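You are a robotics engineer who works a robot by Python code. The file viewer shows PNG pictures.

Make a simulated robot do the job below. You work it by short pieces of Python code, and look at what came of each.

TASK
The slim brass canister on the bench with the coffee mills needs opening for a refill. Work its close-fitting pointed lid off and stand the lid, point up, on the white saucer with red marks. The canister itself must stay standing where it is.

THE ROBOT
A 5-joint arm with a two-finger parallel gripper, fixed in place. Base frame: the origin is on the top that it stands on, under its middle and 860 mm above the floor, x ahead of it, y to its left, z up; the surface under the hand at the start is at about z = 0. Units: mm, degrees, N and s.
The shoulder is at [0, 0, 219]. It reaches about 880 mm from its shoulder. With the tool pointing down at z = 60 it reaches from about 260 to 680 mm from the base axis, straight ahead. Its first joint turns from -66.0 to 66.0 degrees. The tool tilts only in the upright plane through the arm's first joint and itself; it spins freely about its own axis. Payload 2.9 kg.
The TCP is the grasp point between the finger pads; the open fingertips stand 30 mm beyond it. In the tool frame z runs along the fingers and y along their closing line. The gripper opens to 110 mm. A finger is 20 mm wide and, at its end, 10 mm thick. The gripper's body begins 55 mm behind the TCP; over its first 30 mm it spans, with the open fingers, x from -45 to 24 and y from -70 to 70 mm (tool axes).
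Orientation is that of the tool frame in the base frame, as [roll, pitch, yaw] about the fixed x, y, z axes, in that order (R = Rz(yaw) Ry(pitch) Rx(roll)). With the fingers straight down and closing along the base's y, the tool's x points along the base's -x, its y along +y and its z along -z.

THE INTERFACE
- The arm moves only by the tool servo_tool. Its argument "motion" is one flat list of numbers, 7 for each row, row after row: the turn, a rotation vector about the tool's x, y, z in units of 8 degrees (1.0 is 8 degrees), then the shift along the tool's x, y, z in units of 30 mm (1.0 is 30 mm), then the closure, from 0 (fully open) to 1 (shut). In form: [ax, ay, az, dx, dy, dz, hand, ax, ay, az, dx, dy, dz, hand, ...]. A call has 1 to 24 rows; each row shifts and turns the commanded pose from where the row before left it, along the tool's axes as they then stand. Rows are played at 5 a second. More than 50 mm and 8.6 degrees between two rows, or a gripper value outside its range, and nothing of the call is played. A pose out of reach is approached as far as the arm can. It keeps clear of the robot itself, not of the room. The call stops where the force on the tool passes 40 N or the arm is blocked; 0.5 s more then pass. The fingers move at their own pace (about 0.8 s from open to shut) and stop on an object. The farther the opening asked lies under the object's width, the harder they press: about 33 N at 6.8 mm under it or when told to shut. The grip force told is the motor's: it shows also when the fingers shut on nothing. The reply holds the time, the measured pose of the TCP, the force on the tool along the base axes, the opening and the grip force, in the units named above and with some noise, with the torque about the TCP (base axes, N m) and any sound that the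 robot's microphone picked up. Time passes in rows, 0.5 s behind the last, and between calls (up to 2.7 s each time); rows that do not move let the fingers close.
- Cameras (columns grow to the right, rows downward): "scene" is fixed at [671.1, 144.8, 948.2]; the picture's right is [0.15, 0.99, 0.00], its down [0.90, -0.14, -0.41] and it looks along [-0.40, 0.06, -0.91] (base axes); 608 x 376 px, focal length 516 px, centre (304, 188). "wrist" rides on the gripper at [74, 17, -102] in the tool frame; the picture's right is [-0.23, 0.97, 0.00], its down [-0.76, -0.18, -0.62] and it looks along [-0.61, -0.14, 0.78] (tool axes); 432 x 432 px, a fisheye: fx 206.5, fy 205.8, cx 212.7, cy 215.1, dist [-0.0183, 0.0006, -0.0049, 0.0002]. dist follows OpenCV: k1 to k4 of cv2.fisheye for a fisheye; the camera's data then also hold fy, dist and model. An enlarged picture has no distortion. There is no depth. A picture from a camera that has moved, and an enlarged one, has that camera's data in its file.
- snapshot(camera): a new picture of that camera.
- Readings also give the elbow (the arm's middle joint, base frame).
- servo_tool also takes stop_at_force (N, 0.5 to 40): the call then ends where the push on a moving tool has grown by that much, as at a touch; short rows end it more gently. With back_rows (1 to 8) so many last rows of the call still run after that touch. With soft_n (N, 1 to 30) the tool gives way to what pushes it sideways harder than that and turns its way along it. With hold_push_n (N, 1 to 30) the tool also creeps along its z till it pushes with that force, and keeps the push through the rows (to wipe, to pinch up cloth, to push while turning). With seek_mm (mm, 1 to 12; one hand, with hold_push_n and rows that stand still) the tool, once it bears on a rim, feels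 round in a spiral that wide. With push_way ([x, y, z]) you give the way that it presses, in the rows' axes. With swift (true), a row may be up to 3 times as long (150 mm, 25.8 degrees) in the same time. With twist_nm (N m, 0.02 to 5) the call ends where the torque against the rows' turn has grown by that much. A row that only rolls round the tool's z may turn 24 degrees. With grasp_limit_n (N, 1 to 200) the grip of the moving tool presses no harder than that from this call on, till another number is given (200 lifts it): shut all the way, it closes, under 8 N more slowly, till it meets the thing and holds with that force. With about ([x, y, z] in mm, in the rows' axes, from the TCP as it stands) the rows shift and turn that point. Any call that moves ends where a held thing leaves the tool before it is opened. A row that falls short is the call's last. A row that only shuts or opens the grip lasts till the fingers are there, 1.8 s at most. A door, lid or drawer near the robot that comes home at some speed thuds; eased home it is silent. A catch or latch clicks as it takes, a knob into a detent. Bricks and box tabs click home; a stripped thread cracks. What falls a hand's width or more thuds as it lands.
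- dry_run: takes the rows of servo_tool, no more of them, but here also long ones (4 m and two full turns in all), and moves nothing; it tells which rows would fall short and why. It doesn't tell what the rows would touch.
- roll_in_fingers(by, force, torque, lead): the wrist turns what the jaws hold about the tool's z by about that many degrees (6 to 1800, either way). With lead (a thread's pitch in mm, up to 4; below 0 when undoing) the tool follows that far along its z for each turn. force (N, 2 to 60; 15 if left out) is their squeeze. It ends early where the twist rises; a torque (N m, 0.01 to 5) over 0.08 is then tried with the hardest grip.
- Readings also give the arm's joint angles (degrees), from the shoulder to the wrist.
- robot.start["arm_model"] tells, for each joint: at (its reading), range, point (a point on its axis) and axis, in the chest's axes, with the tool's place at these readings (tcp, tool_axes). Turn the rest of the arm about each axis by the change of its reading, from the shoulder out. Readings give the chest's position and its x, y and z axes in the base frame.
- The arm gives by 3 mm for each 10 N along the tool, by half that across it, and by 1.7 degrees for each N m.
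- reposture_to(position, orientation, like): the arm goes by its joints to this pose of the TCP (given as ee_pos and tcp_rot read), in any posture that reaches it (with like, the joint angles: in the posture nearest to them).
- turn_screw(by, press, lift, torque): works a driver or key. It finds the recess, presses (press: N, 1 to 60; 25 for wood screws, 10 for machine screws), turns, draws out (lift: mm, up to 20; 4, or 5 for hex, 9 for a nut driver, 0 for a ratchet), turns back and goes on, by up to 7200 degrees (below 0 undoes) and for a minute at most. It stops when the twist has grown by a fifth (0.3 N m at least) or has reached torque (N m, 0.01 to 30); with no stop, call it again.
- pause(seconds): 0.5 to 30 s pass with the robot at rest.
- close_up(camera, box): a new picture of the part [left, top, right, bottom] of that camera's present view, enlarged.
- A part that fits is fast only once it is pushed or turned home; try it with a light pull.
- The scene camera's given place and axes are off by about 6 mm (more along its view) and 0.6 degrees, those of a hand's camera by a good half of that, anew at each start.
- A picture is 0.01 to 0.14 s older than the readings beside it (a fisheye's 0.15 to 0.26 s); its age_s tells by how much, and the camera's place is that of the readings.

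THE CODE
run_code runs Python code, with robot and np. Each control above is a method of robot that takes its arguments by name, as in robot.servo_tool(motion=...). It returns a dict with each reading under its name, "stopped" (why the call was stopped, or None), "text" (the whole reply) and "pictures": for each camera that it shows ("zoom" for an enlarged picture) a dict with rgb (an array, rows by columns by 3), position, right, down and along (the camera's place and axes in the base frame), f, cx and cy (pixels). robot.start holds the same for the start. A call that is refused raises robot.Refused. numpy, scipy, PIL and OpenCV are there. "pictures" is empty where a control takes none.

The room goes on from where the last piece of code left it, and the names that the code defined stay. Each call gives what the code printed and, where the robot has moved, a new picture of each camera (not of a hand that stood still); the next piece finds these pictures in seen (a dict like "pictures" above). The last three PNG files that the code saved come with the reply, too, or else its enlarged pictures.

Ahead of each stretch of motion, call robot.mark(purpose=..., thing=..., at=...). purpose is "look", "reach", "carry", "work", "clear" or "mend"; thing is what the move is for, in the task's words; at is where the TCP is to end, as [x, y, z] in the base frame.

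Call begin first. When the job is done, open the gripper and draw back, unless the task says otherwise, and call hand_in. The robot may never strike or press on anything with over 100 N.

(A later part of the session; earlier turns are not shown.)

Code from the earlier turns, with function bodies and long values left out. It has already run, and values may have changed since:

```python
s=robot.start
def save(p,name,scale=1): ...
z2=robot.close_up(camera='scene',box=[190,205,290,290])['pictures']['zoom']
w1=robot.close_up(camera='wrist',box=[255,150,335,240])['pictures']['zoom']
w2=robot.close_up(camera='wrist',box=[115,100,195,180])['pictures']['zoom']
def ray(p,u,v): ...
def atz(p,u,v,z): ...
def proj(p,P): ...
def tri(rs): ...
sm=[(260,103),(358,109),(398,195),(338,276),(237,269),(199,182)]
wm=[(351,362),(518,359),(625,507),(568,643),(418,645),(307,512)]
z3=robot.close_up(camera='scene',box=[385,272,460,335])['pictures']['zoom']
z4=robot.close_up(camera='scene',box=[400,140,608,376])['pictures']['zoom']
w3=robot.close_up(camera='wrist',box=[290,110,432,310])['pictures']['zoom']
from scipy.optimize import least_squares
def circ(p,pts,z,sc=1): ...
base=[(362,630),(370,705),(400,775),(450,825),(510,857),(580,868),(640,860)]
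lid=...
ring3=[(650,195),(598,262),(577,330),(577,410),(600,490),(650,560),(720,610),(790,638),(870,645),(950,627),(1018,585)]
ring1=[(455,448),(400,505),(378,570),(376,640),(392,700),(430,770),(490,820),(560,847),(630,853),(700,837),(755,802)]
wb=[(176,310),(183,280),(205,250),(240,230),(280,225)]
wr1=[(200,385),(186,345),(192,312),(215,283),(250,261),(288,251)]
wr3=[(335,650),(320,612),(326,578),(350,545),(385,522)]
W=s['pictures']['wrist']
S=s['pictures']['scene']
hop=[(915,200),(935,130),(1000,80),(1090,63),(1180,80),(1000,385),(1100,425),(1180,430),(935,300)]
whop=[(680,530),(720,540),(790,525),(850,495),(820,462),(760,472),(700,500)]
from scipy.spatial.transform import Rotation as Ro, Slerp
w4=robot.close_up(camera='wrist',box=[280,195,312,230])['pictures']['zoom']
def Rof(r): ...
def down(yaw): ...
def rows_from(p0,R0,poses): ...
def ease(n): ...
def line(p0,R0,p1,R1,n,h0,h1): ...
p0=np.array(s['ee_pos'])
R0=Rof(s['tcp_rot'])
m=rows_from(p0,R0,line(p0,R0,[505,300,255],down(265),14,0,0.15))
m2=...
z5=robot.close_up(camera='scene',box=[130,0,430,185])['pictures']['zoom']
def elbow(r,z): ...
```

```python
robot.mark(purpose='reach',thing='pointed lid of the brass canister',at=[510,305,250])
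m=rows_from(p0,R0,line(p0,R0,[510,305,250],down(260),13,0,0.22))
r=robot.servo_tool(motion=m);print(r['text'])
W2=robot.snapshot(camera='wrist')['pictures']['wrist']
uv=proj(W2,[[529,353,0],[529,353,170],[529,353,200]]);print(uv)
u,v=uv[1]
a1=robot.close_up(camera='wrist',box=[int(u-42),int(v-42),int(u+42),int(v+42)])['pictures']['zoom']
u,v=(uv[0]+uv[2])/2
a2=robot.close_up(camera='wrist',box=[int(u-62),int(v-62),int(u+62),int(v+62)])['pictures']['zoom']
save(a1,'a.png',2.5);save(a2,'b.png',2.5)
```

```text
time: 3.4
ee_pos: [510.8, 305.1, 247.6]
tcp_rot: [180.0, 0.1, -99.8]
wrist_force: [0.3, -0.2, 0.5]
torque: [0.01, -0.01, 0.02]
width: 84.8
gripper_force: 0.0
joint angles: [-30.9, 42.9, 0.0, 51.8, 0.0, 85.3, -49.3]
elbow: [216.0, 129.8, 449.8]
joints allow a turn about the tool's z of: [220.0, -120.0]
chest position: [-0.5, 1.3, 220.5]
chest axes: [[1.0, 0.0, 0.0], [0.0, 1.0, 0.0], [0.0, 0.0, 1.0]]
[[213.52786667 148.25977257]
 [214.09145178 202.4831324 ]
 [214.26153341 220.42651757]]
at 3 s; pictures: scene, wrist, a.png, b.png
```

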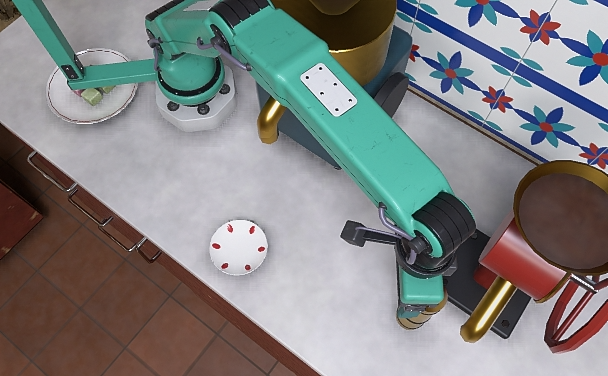

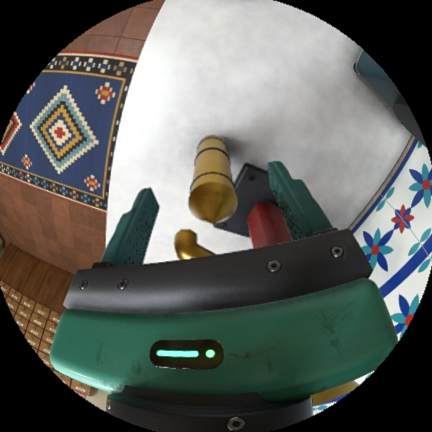

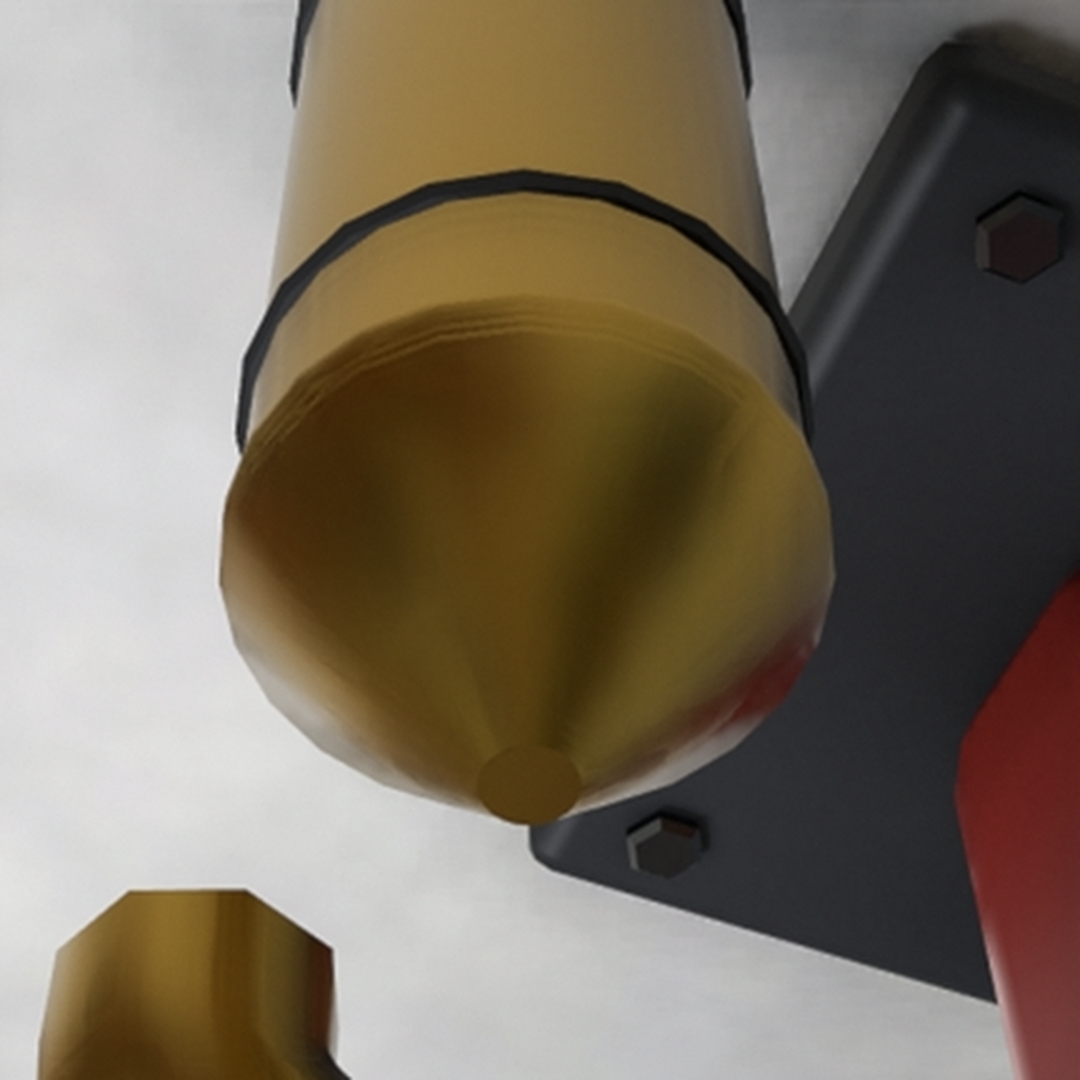

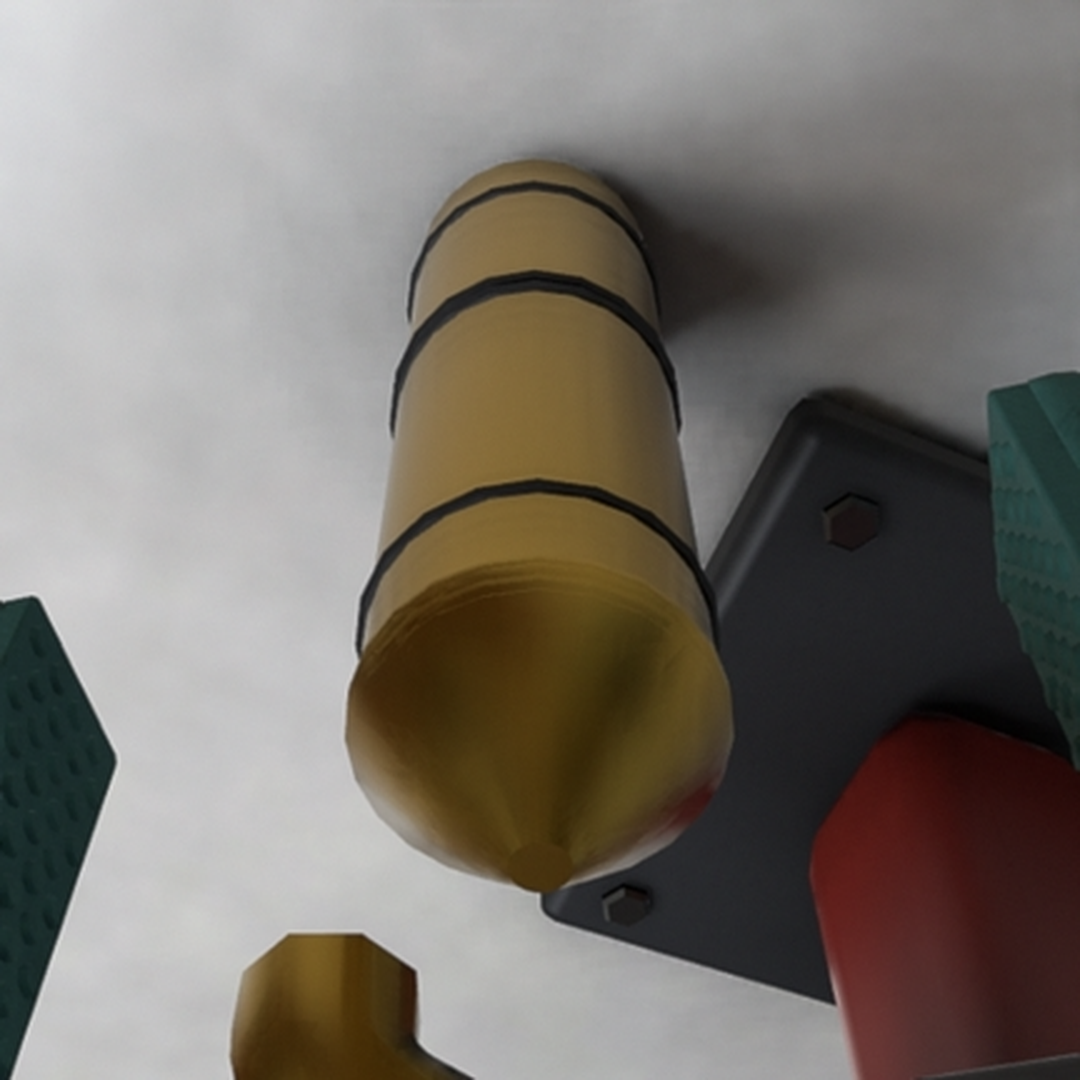

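```python
a3=robot.close_up(camera='wrist',box=[184,170,242,228])['pictures']['zoom']
a4=robot.close_up(camera='wrist',box=[184,176,216,208])['pictures']['zoom']
save(a3,'a.png',2.5);save(a4,'b.png',2.5)
def adj(p,e):
    q=dict(p);M=np.array([p['right'],p['down'],p['along']]).T
    M2=M@Ro.from_rotvec(e[3:6],degrees=True).as_matrix()
    q['position']=np.array(p['position'])+M@e[:3];q['right'],q['down'],q['along']=M2.T
    return q
pts=[]
for a,b in zip(sm,wm): pts.append([('s',z2,a[0],a[1]),('w',w2,b[0]/2,b[1]/2)])
pts.append([('s',z3,1090/2.5,143/2.5),('w',w1,544/2,133/2),('w',a1,1024/2.5,243/2.5)])
pts.append([('s',z4,890/2,584/2),('w',w1,820/2,345/2),('w',a1,668/2.5,850/2.5)])
tips=[('s',z3,937/2.5,276/2.5),('w',w4,837/2.5,836/2.5),('w',a1,529/2.5,785/2.5)]
def sc_(l,k): return [(u/k,v/k) for u,v in l]
circs={'base':[('s',z3,sc_(base,2.5)),('w',w1,sc_(wb,2)),('w',a2,sc_([(436,215),(462,185),(495,166),(535,159),(575,165),(610,186),(635,218)],2.5))],
'r1':[('s',z3,sc_(ring1,2.5)),('w',w1,sc_(wr1,2)),('w',a2,sc_([(407,310),(411,270),(427,235),(456,206),(493,187),(534,181),(574,187),(611,205),(641,235),(657,275),(661,310)],2.5))],
'r3':[('s',z3,sc_(ring3,2.5)),('w',w4,sc_([(412,640),(378,590),(373,525),(392,460),(437,398),(500,345)],2.5)),('w',a1,sc_([(236,435),(242,365),(279,287),(344,223),(430,182),(525,169),(620,182),(705,222),(771,284),(807,362),(814,435)],2.5))],
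'lidlow':[('s',z3,sc_(lid[1:7],2.5)),('w',w4,sc_([(443,680),(455,600),(490,540),(550,490),(610,462)],2.5)),('w',a1,sc_([(250,445),(297,378),(365,328),(445,300),(525,293),(605,302),(688,328),(755,378),(803,440)],2.5))],
'lidtop':[('s',z3,sc_(lid[9:15],2.5)),('w',a1,sc_([(220,585),(234,645),(268,700),(834,578),(821,640),(787,697)],2.5)),('w',w4,sc_([(463,752),(503,800)],2.5))]}
names=list(circs)
def res(q):
    es,ew=q[:6],q[6:12];c=q[12:14];zt=q[14];E={'s':es,'w':ew};out=[]
    out+=list(es/np.array([4,4,7,.4,.4,.4]))+list(ew/np.array([2,2,3.5,.22,.22,.22]))
    for ob in pts:
        rs=[ray(adj(p,E[k]),u,v) for k,p,u,v in ob]
        A=sum(np.eye(3)-np.outer(d,d) for o,d in rs);b=sum((np.eye(3)-np.outer(d,d))@o for o,d in rs);P=np.linalg.solve(A,b)
        for o,d in rs: out+=list(np.cross(P-o,d)/0.6)
    for k,p,u,v in tips:
        o,d=ray(adj(p,E[k]),u,v);out+=list(np.cross(np.array([*c,zt])-o,d)/0.4)
    for i,n in enumerate(names):
        z,rad=q[15+2*i:17+2*i]
        if n=='base': out.append(z/0.7)
        for k,p,l in circs[n]:
            pp=adj(p,E[k])
            for u,v in l: out.append((np.linalg.norm(atz(pp,u,v,z)[:2]-c)-rad)/0.5)
    return np.array(out)
q0=np.r_[np.zeros(12),529,353,200,0,24,20,26,150,26,165,26,170,26]
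f=least_squares(res,q0);q=f.x;sd=np.sqrt(np.diag(np.linalg.inv(f.jac.T@f.jac)))
print(q[:12].round(2));print('c',q[12:15].round(1),sd[12:15].round(1))
for i,n in enumerate(names): print(n,q[15+2*i:17+2*i].round(1),sd[15+2*i:17+2*i].round(1))
print(np.sqrt((f.fun**2).mean()))
es,ew=q[:6],q[6:12]
MP=np.array([tri([ray(adj(p,{'s':es,'w':ew}[k]),u,v) for k,p,u,v in ob])[0] for ob in pts]);print(MP,MP[:6].mean(0))
```

```text
[-4.2   2.83 -2.86  0.25 -0.26 -0.13  0.51 -1.07  2.33  0.02  0.17  0.14]
c [528.5 351.7 200.7] [0.7 0.6 1.2]
base [ 0.2 24.4] [0.7 0.3]
r1 [21.7 26.4] [1.2 0.2]
r3 [150.6  26.3] [1.1 0.2]
lidlow [170.8  25.7] [1.2 0.3]
lidtop [174.4  25.8] [1.5 0.3]
0.3962939687168785
[[317.1  46.8  16.2]
 [326.1  88.5  16.1]
 [367.1 101.3  15.2]
 [398.7  72.3  15.7]
 [389.5  30.8  15.9]
 [348.8  17.9  15.7]
 [481.1 423.9  24.5]
 [568.9 510.8  25.1]] [357.88333333  59.6         15.8       ]
at 3 s; pictures: a.png, b.png
```

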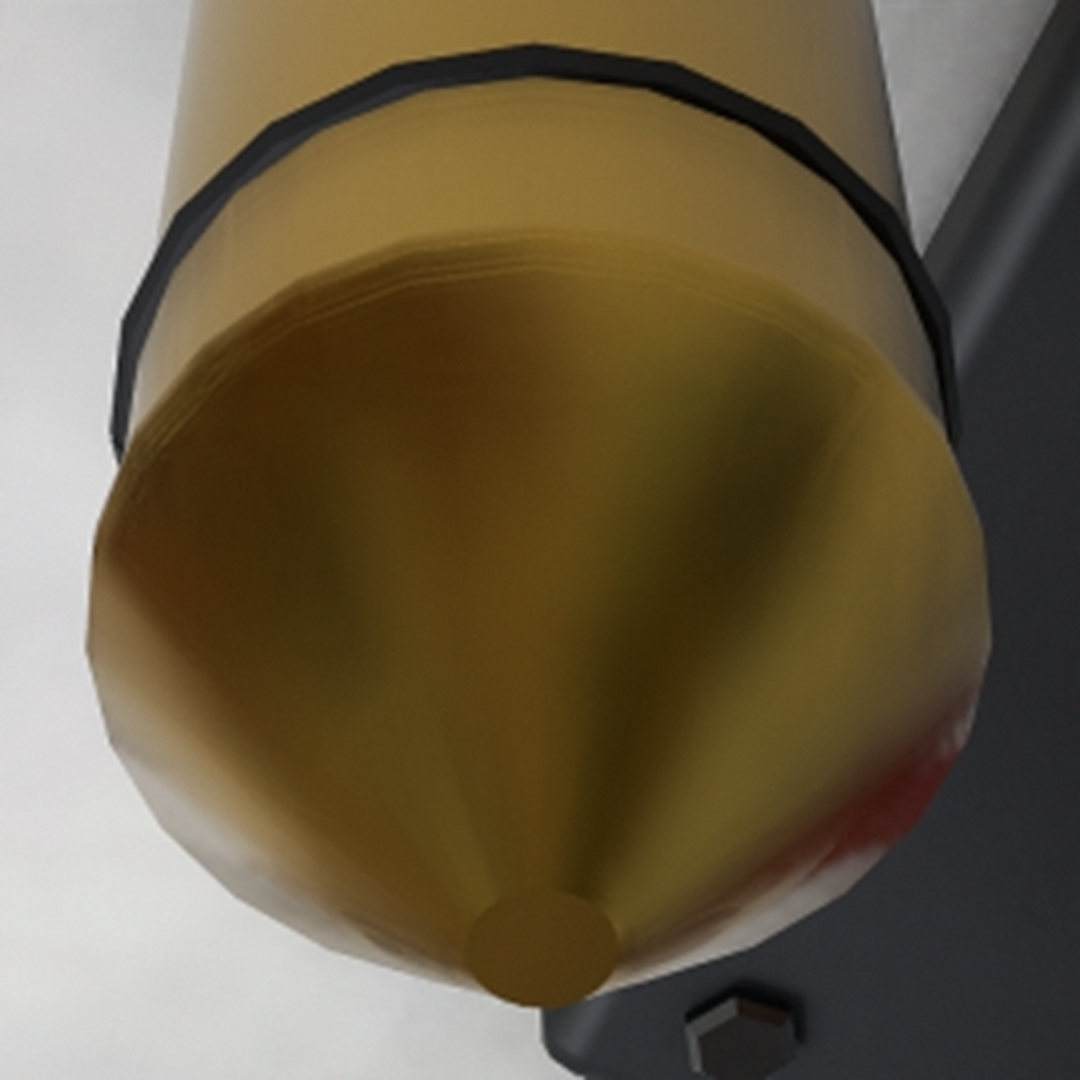

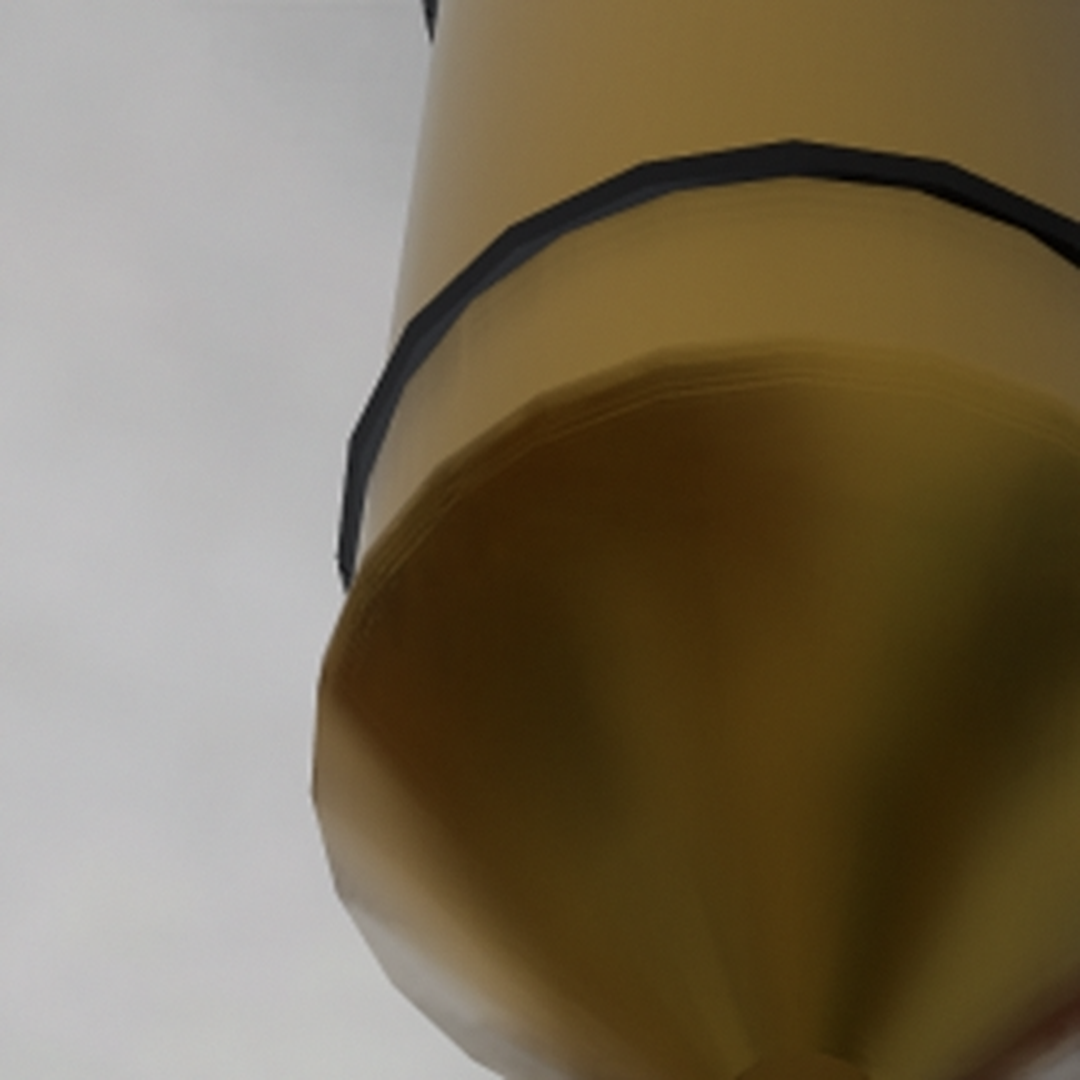

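```python
pc=np.array(r['ee_pos']);Rc=Rof(r['tcp_rot'])
for (u,v,y) in [(989,395,42.4),(998,590,42.4),(36,597,-42.4),(117,760,-42.4)]:
    for e in (np.zeros(6),ew):
        o,d=ray(adj(a2,e),u/2.5,v/2.5);o=Rc.inv().apply(o-pc);d=Rc.inv().apply(d)
        print((o+d*(y-o[1])/d[1]).round(1),(o+d*(30-o[2])/d[2]).round(1),end=' | ')
    print()
print(Rc.inv().apply(a2['position']-pc))
f1=robot.close_up(camera='wrist',box=[250,150,320,220])['pictures']['zoom']
f2=robot.close_up(camera='wrist',box=[110,175,180,245])['pictures']['zoom']
save(f1,'a.png',2);save(f2,'b.png',2)
```

```text
[ 9.3 42.4 26.5] [ 7.6 43.1 30. ] | [10.7 42.4 24.4] [ 8.  43.5 30. ] | 
[-11.2  42.4  28. ] [-12.5  42.8  30. ] | [-9.1 42.4 25.8] [-11.8  43.2  30. ] | 
[ 12.4 -42.4  20.5] [  7.7 -47.   30. ] | [ 10.7 -42.4  25. ] [  8.2 -44.8  30. ] | 
[ -6.2 -42.4  20.7] [-12.2 -46.9  30. ] | [ -8.1 -42.4  25.1] [-11.2 -44.7  30. ] | 
[  73.60793803   17.69863486 -103.92862831]
at 3 s; pictures: a.png, b.png
```

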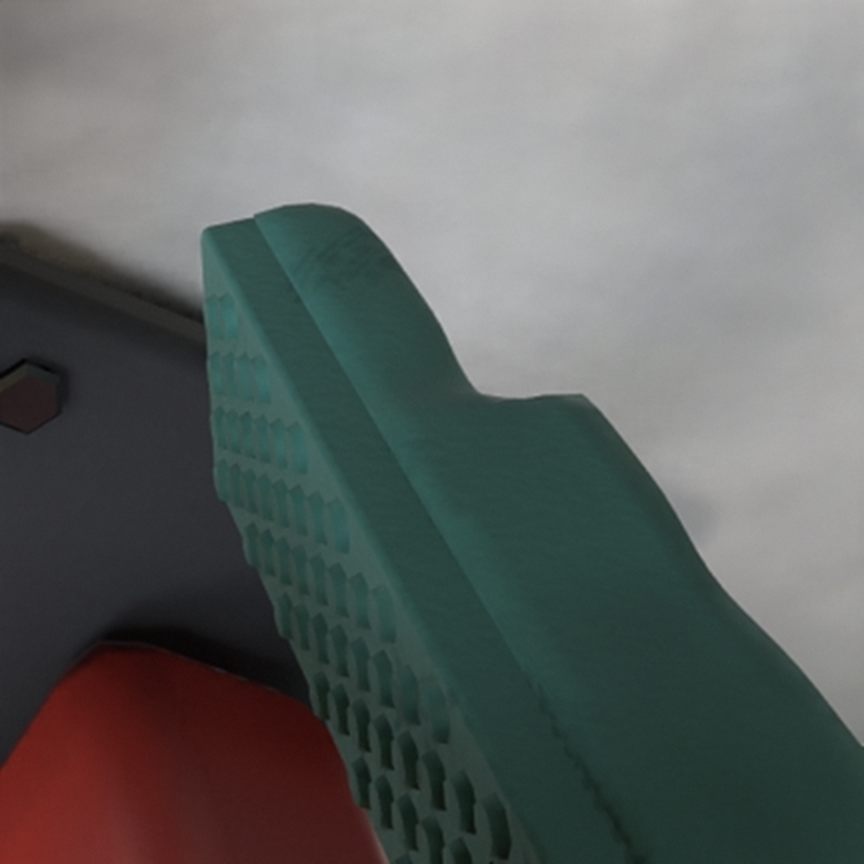

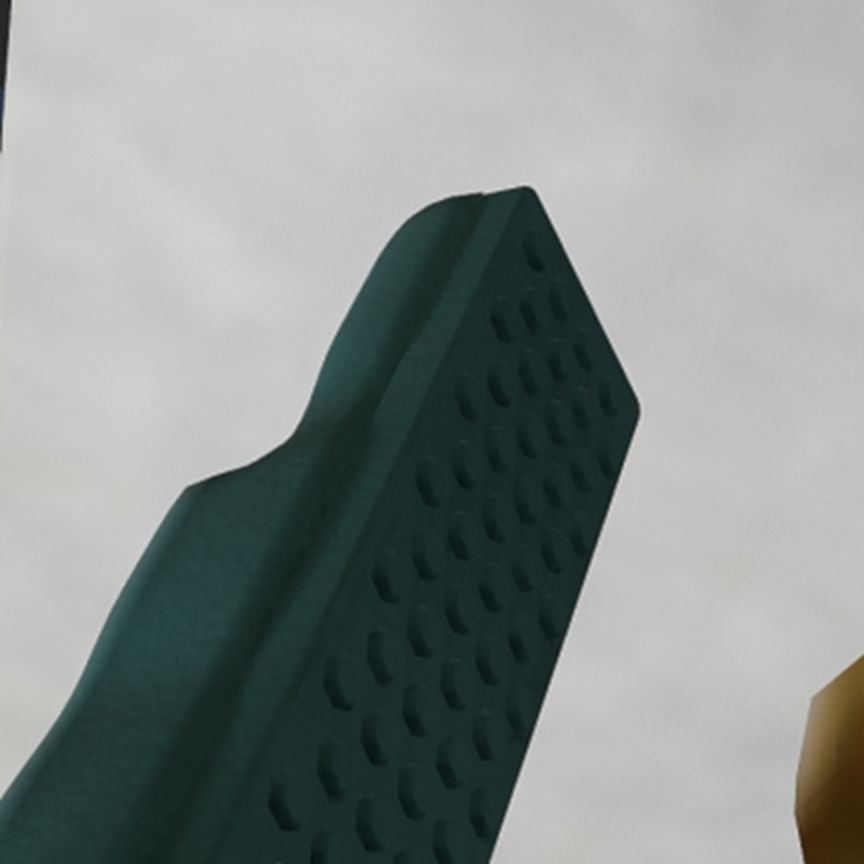

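```python
sn=robot.snapshot(camera='wrist');print(sn['text'])
cur_p=np.array([510,305,250.]);cur_R=down(260)
G=np.array([528.5,351.7,197.0])
robot.mark(purpose='reach',thing='pointed lid of the brass canister',at=list(map(float,G)))
n=9;t=np.arange(1,n+1)/n;t=3*t**2-2*t**3
C=np.array([G[0],G[1],240.])
poses=[((1-k)**2*cur_p+2*k*(1-k)*C+k*k*G,cur_R,0.22+0.14*k) for k in t]
r=robot.servo_tool(motion=rows_from(cur_p,cur_R,poses));print(r['text']);cur_p=G.copy()
sn=robot.snapshot(camera='wrist');W3=sn['pictures']['wrist'];print(sn['text'])
u,v=proj(W3,[528.5,351.7,173])[0]
b1=robot.close_up(camera='wrist',box=[int(u-60),int(v-60),int(u+60),int(v+60)])['pictures']['zoom']
print(b1['position']-a1['position'])
save(b1,'a.png',2.5)
```

```text
taken
time: 5.6
ee_pos: [529.3, 351.4, 195.7]
tcp_rot: [-179.9, 0.0, -100.0]
wrist_force: [0.1, -0.6, 0.4]
torque: [-0.03, 0.02, 0.0]
width: 71.0
gripper_force: 0.1
joint angles: [-33.6, 54.5, 0.0, 39.7, 0.0, 85.9, -46.5]
elbow: [243.9, 163.4, 393.5]
joints allow a turn about the tool's z of: [210.0, -120.0]
chest position: [-0.5, 1.3, 220.5]
chest axes: [[1.0, 0.0, 0.0], [0.0, 1.0, 0.0], [0.0, 0.0, 1.0]]
taken
[ 18.5  47.8 -52.6]
at 6 s; pictures: scene, wrist, a.png
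```

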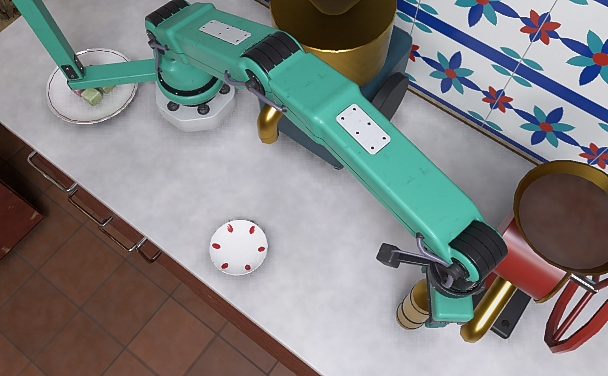

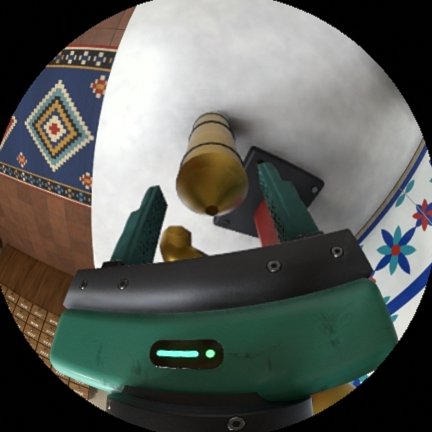

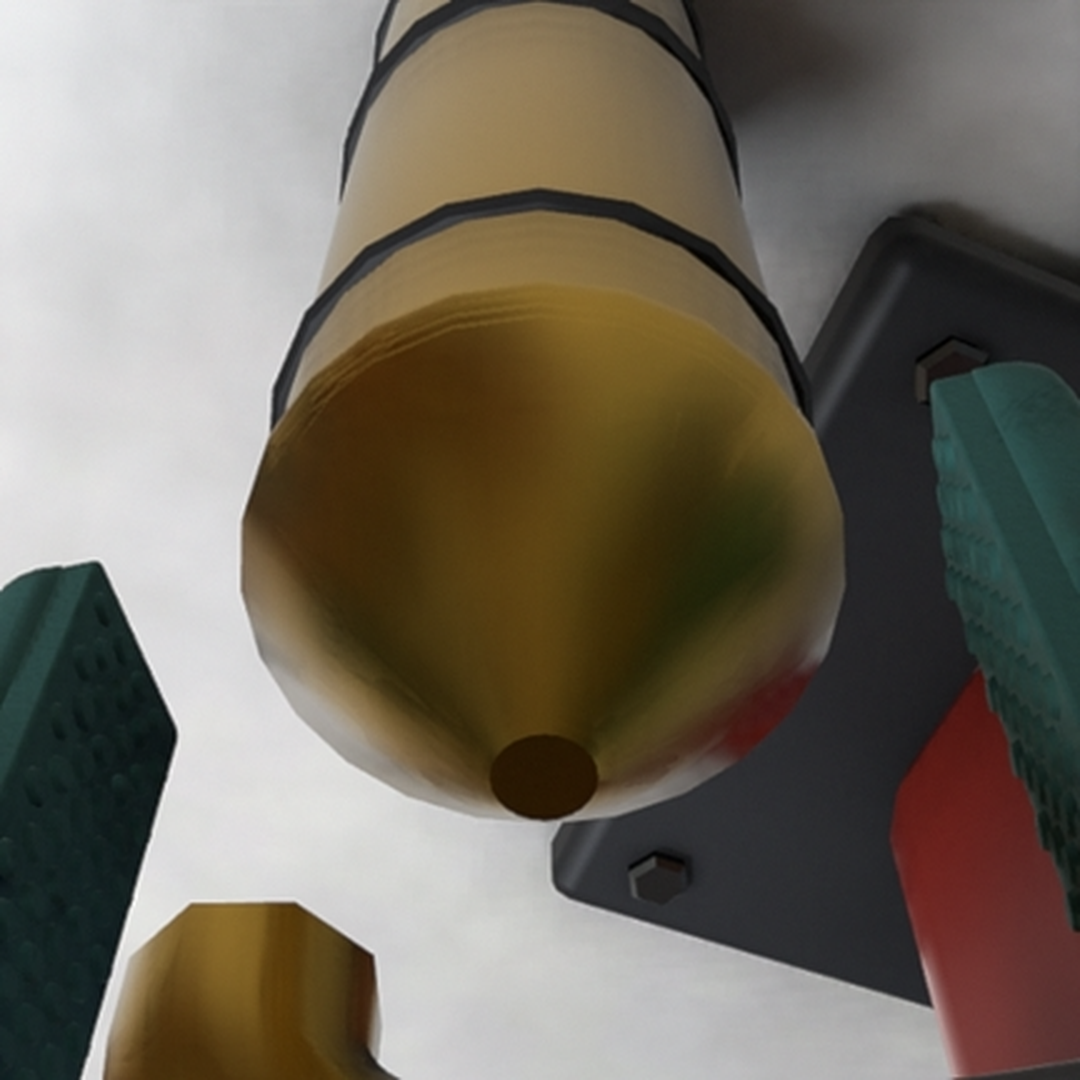

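```python
tips.append(('w',b1,544/2.5,777/2.5))
circs['r3'].append(('w',b1,sc_([(272,395),(302,313),(362,247),(445,203),(540,188),(635,203),(718,246),(779,312),(810,393)],2.5)))
circs['lidlow'].append(('w',b1,sc_([(266,443),(311,378),(377,322),(462,289),(545,283),(630,291),(707,323),(775,378),(820,443)],2.5)))
circs['lidtop'].append(('w',b1,sc_([(241,585),(259,655),(300,718),(357,768),(845,585),(827,655),(787,717),(730,768)],2.5)))
pts[7].append(('w',b1,660/2.5,880/2.5))
# nominal camera in the tool frame, from the start readings
Rs=Rof(s['tcp_rot']);Mc=Rs.inv().as_matrix()@np.array([W['right'],W['down'],W['along']]).T;oc=Rs.inv().apply(W['position']-np.array(s['ee_pos']));print(oc)
def intool(p):
    t=dict(p);t['position']=oc;t['right'],t['down'],t['along']=Mc.T;return t
def toolpose(p):
    R=Ro.from_matrix(np.array([p['right'],p['down'],p['along']]).T@Mc.T);return p['position']-R.apply(oc),R
print(toolpose(a1)[0],toolpose(b1)[0],toolpose(b1)[1].as_euler('xyz',degrees=True))
fc=[(a2,989,395,1,42.7),(a2,998,590,-1,42.7),(a2,36,597,1,-42.7),(a2,117,760,-1,-42.7),(b1,930,383,1,35.3),(b1,946,588,-1,35.3),(b1,99,561,1,-35.3),(b1,178,736,-1,-35.3)]
def res2(q):
    out=list(res(q[:-2]))
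    for p,u,v,sx,y in fc:
        o,d=ray(adj(intool(p),q[6:12]),u/2.5,v/2.5);out+=list(np.cross(np.array([sx*9.7,y+np.sign(y)*q[-1],q[-2]])-o,d)/0.4)
    out+=[(q[-2]-29.7)/1.0,q[-1]/0.5]
    return np.array(out)
for fn,qq in((res,q),(res2,np.r_[q,29.7,0])):
    f=least_squares(fn,qq);Q=f.x
    print(Q[:12].round(2),'c',Q[12:15].round(1),Q[15:].round(1),np.sqrt((f.fun**2).mean()))
    tp,tR=toolpose(b1);print('rim low in tool',tR.inv().apply(np.array([*Q[12:14],Q[21]])-tp))
es,ew=Q[:6],Q[6:12]
```

```text
[  72.43130564   17.87361081 -101.8       ]
[511.00008946 303.55125651 249.55521205] [529.35256159 351.38640287 196.93509925] [ 1.79922672e+02 -3.23431876e-02 -1.00015317e+02]
[-1.98  4.19 -5.36  0.25 -0.43 -0.54 -1.08  0.57  2.51  0.04  0.57 -0.23] c [529.1 353.2 200.7] [1.000e-01 2.450e+01 2.150e+01 2.640e+01 1.507e+02 2.630e+01 1.709e+02
 2.580e+01 1.735e+02 2.600e+01] 0.5307510481769149
rim low in tool [-1.74380736  0.56788487 26.04697766]
[-3.33  4.89 -0.53  0.27 -0.33 -0.35 -0.59 -2.12  4.24 -0.02  0.39  0.03] c [528.6 352.1 198.5] [ -0.5  24.6  20.1  26.3 148.7  26.2 168.9  25.8 171.1  25.9  28.   -0.4] 0.5840065274284625
rim low in tool [-0.53956796  0.84895172 28.01211472]
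at 6 s; pictures: none, as the robot has not moved
```

```python
G=cur_p+cur_R.apply([-1.0,0.6,2.2])
robot.mark(purpose='reach',thing='pointed lid of the brass canister',at=list(map(float,G)))
r=robot.servo_tool(motion=rows_from(cur_p,cur_R,[(G,cur_R,0.42),(G,cur_R,1.0),(G,cur_R,1.0),(G,cur_R,1.0)]),grasp_limit_n=16);print(r['text']);cur_p=G.copy()
BOX=[150,100,275,225]
b2=robot.close_up(camera='wrist',box=BOX)['pictures']['zoom']
c2=robot.close_up(camera='scene',box=[385,272,460,335])['pictures']['zoom']
save(b2,'a.png',2.5);save(c2,'b.png',2.5)
```

```text
time: 7.2
ee_pos: [527.9, 354.0, 194.0]
tcp_rot: [-179.9, 0.0, -100.0]
wrist_force: [-0.6, -0.2, 0.4]
mean force: [0.24, 0.02, -0.04]
torque: [0.01, 0.02, -0.01]
width: 50.3
gripper_force: 13.4
joint angles: [-33.8, 54.4, 0.0, 40.1, 0.0, 85.5, -46.3]
elbow: [243.9, 163.4, 393.5]
joints allow a turn about the tool's z of: [210.0, -120.0]
chest position: [-0.5, 1.3, 220.5]
chest axes: [[1.0, 0.0, 0.0], [0.0, 1.0, 0.0], [0.0, 0.0, 1.0]]
at 7 s; pictures: scene, wrist, a.png, b.png
```

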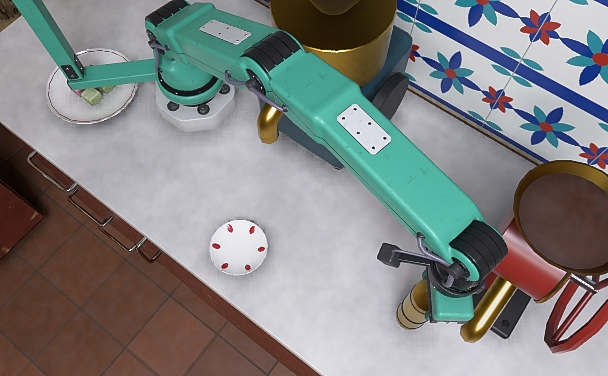

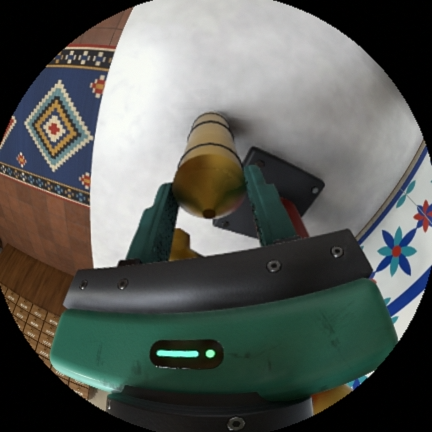

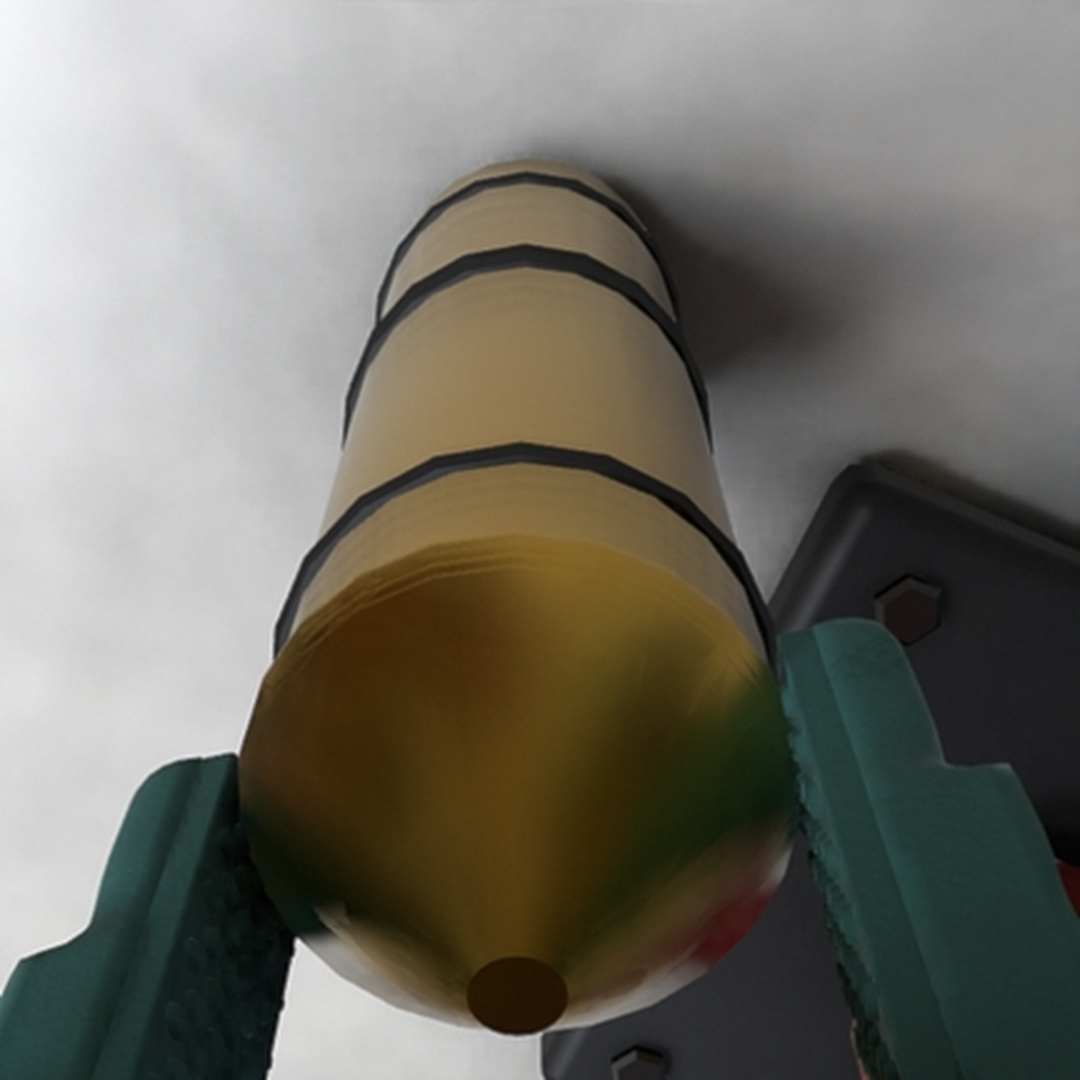

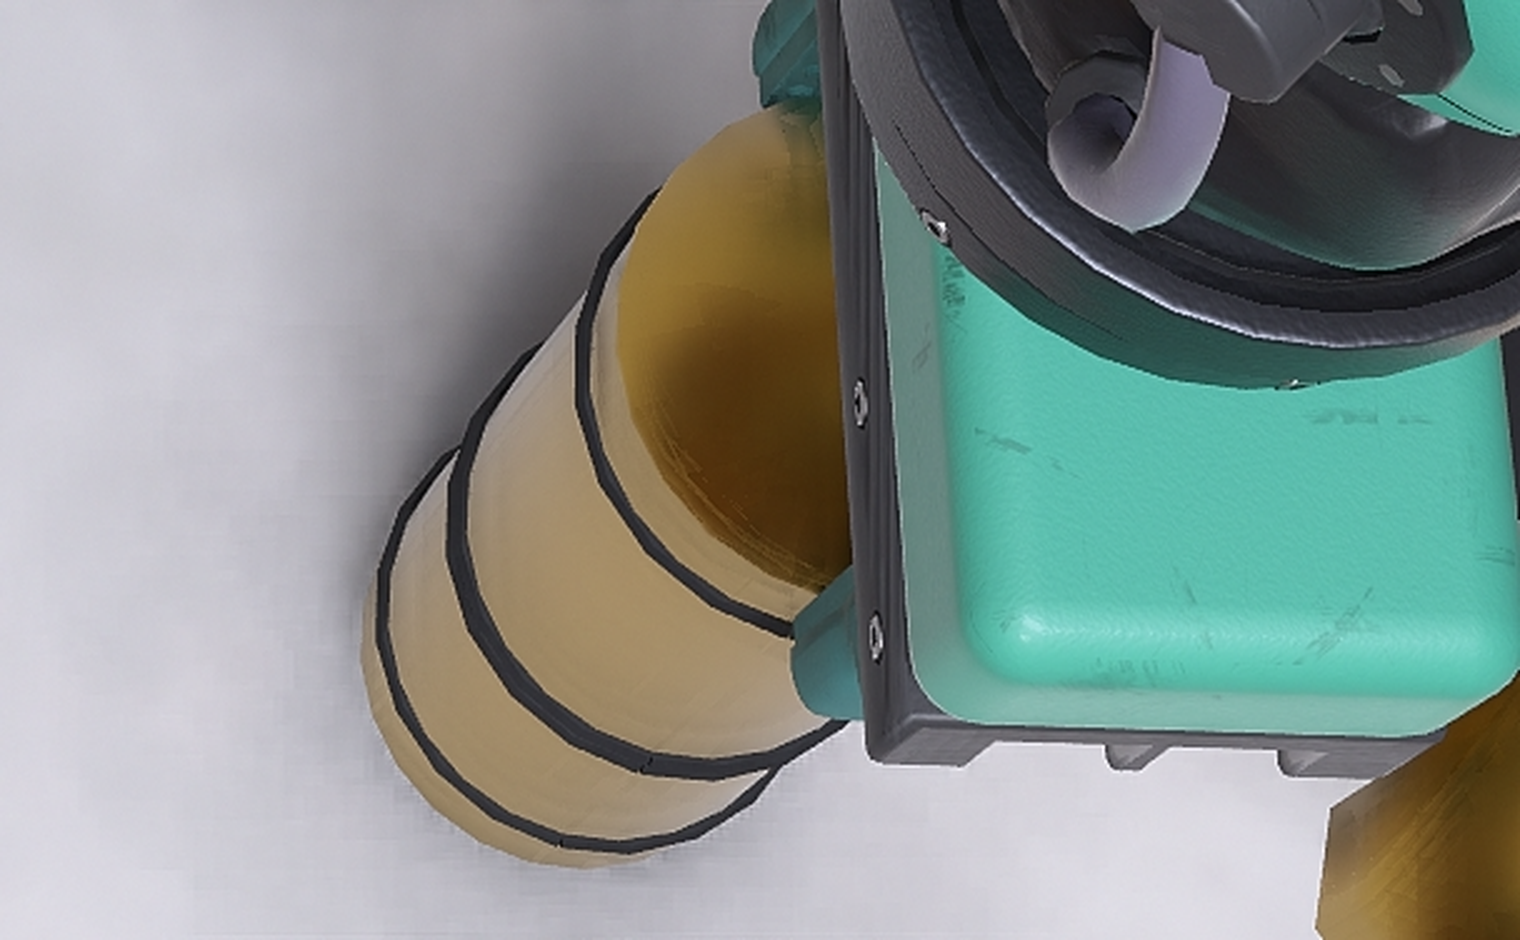

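```python
G1=cur_p+[0,0,6]
robot.mark(purpose='work',thing='pointed lid of the brass canister',at=list(map(float,G1)))
yaws=[3,6,6,3,0,-3,-6,-6,-3,0]
poses=[(cur_p+[0,0,0.6*(i+1)],down(260+y),1.0) for i,y in enumerate(yaws)]
poses+=[poses[-1]]*3
r=robot.servo_tool(motion=rows_from(cur_p,cur_R,poses));print(r['text']);cur_p=G1.copy()
b3=robot.close_up(camera='wrist',box=BOX)['pictures']['zoom']
c3=robot.close_up(camera='scene',box=[385,272,460,335])['pictures']['zoom']
save(b3,'a.png',2.5);save(c3,'b.png',2.5)
```

```text
time: 9.9
ee_pos: [527.5, 353.6, 201.0]
tcp_rot: [179.8, -0.1, -100.2]
wrist_force: [0.4, -0.7, -0.4]
mean force: [0.03, -0.04, -0.6]
torque: [0.03, 0.0, 0.01]
width: 50.3
gripper_force: 13.6
joint angles: [-33.7, 54.7, 0.0, 38.5, 0.0, 87.0, -46.1]
elbow: [245.1, 163.7, 394.4]
joints allow a turn about the tool's z of: [210.0, -120.0]
chest position: [-0.5, 1.3, 220.5]
chest axes: [[1.0, 0.0, 0.0], [0.0, 1.0, 0.0], [0.0, 0.0, 1.0]]
at 10 s; pictures: scene, wrist, a.png, b.png
```

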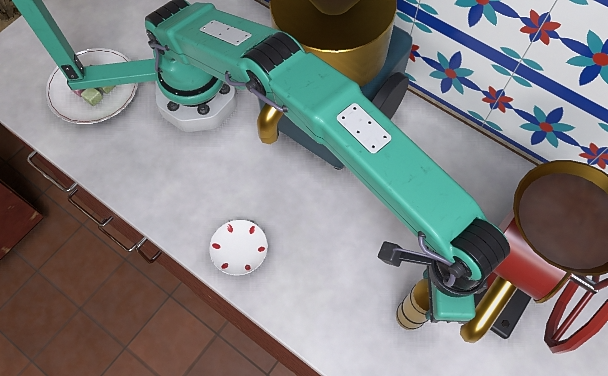

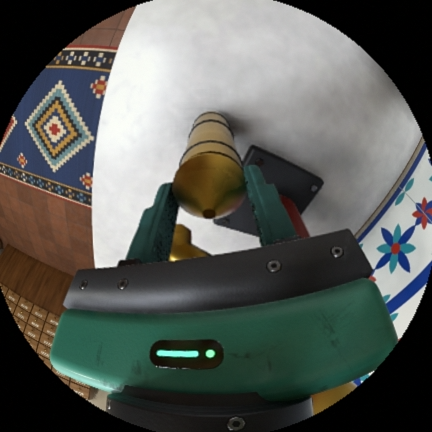

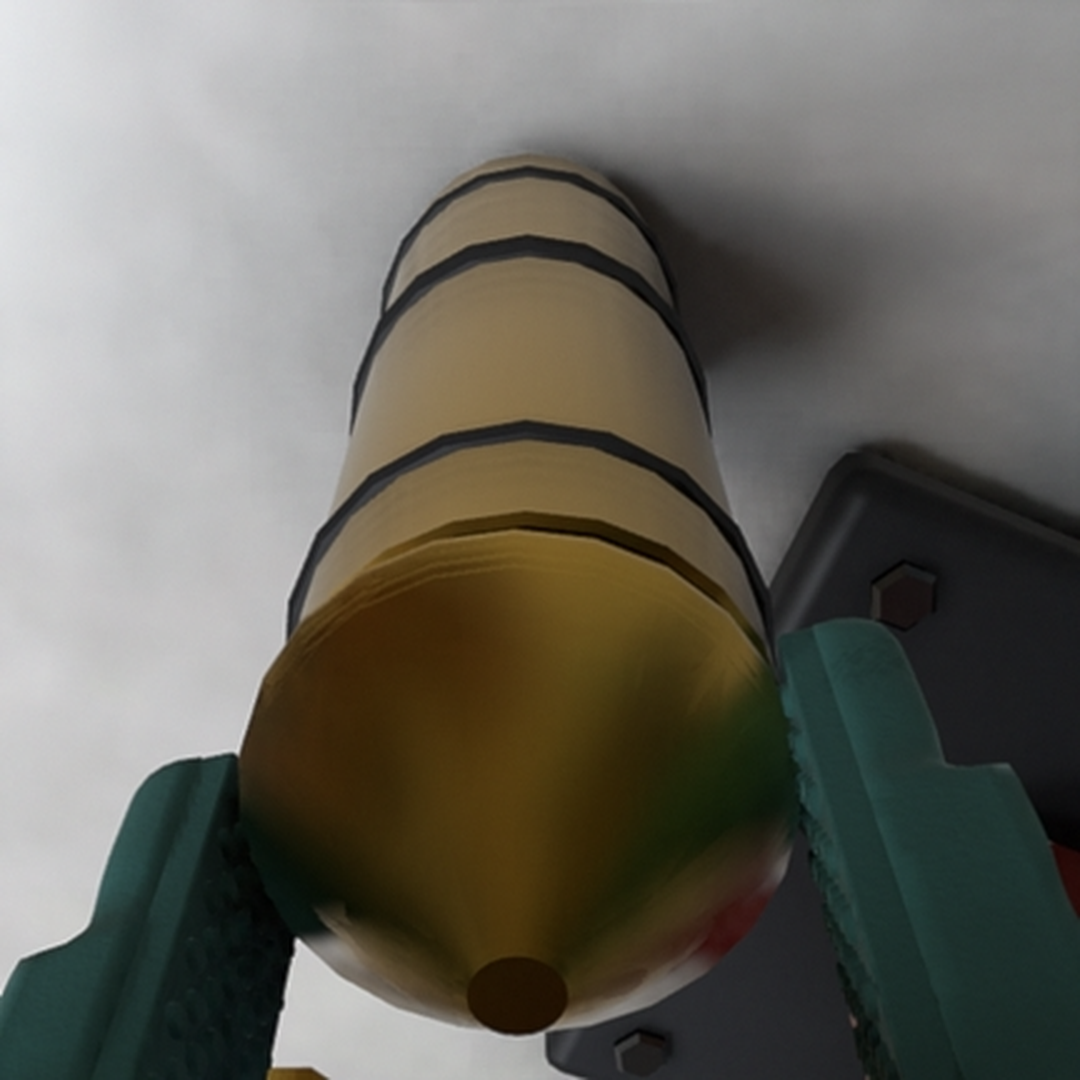

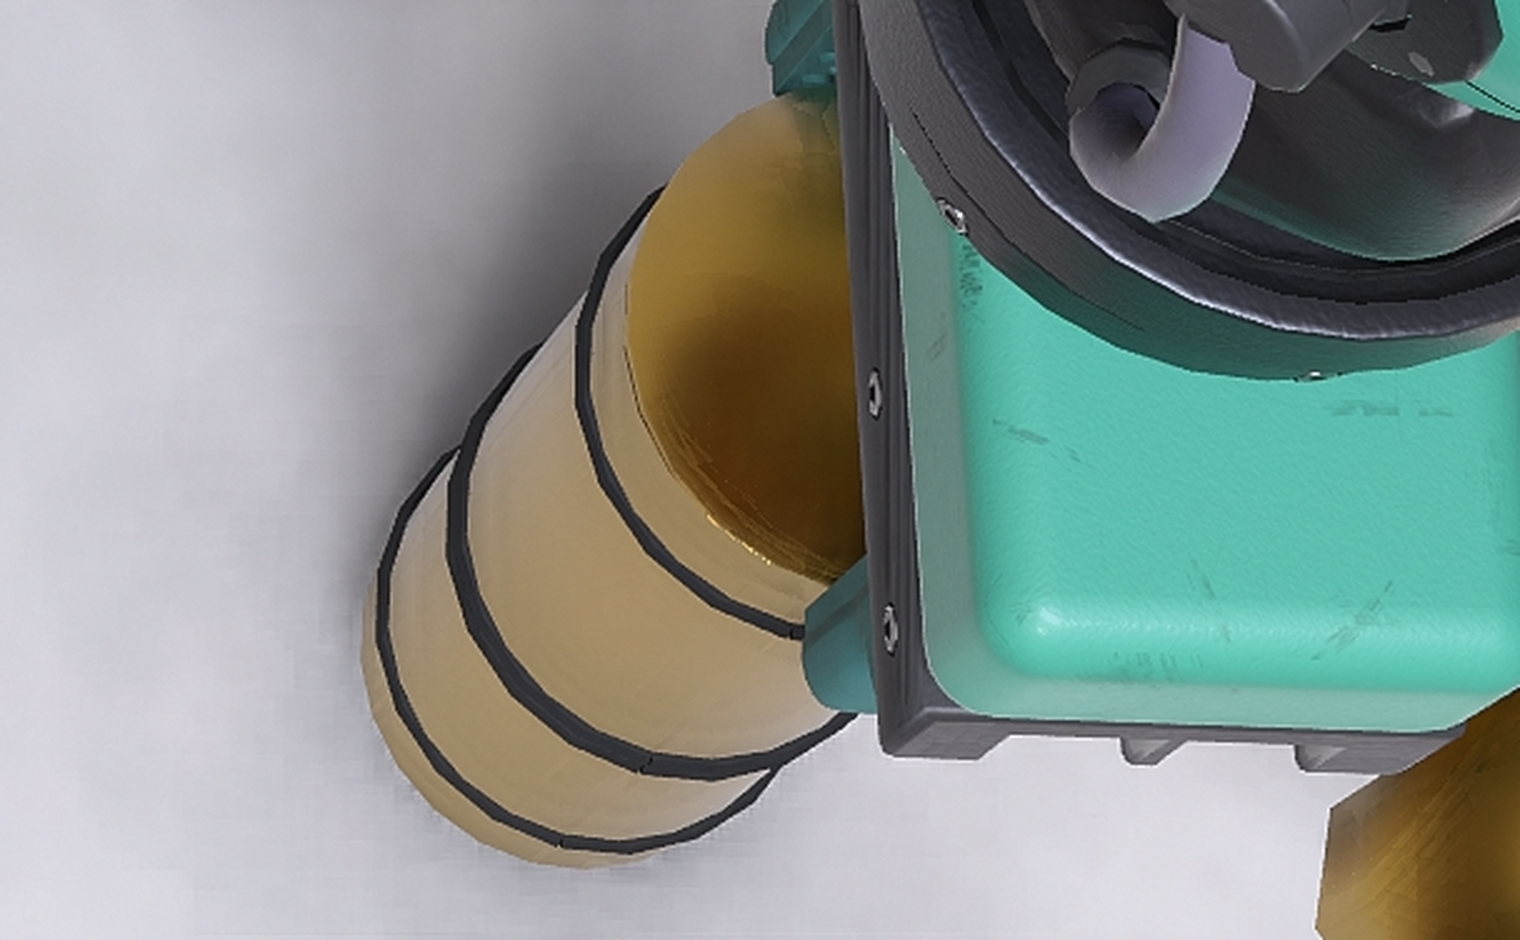

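```python
G2=cur_p+[0,0,40]
robot.mark(purpose='work',thing='pointed lid of the brass canister',at=list(map(float,G2)))
zs=np.cumsum([2,2.5,3,3,3.5,4,4,4.5,5,5,3.5])
poses=[(cur_p+[0,0,z],cur_R,1.0) for z in zs]
r=robot.servo_tool(motion=rows_from(cur_p,cur_R,poses),stop_at_force=3);print(r['text'],r['stopped'])
cur_p=G2.copy() if r['stopped'] is None else np.array(r['ee_pos'])
b4=robot.close_up(camera='wrist',box=BOX)['pictures']['zoom']
c4=robot.close_up(camera='scene',box=[385,272,460,335])['pictures']['zoom']
save(b4,'a.png',2.5);save(c4,'b.png',2.5)
```

```text
time: 12.5
ee_pos: [527.0, 353.2, 239.1]
tcp_rot: [179.8, -0.1, -100.2]
wrist_force: [1.4, -0.6, -0.8]
torque: [0.0, 0.0, 0.02]
width: 50.3
gripper_force: 13.5
joint angles: [-33.8, 56.3, 0.0, 29.0, 0.0, 94.8, -46.0]
elbow: [246.9, 166.0, 382.7]
joints allow a turn about the tool's z of: [210.0, -120.0]
chest position: [-0.5, 1.3, 220.5]
chest axes: [[1.0, 0.0, 0.0], [0.0, 1.0, 0.0], [0.0, 0.0, 1.0]] None
at 13 s; pictures: scene, wrist, a.png, b.png
```

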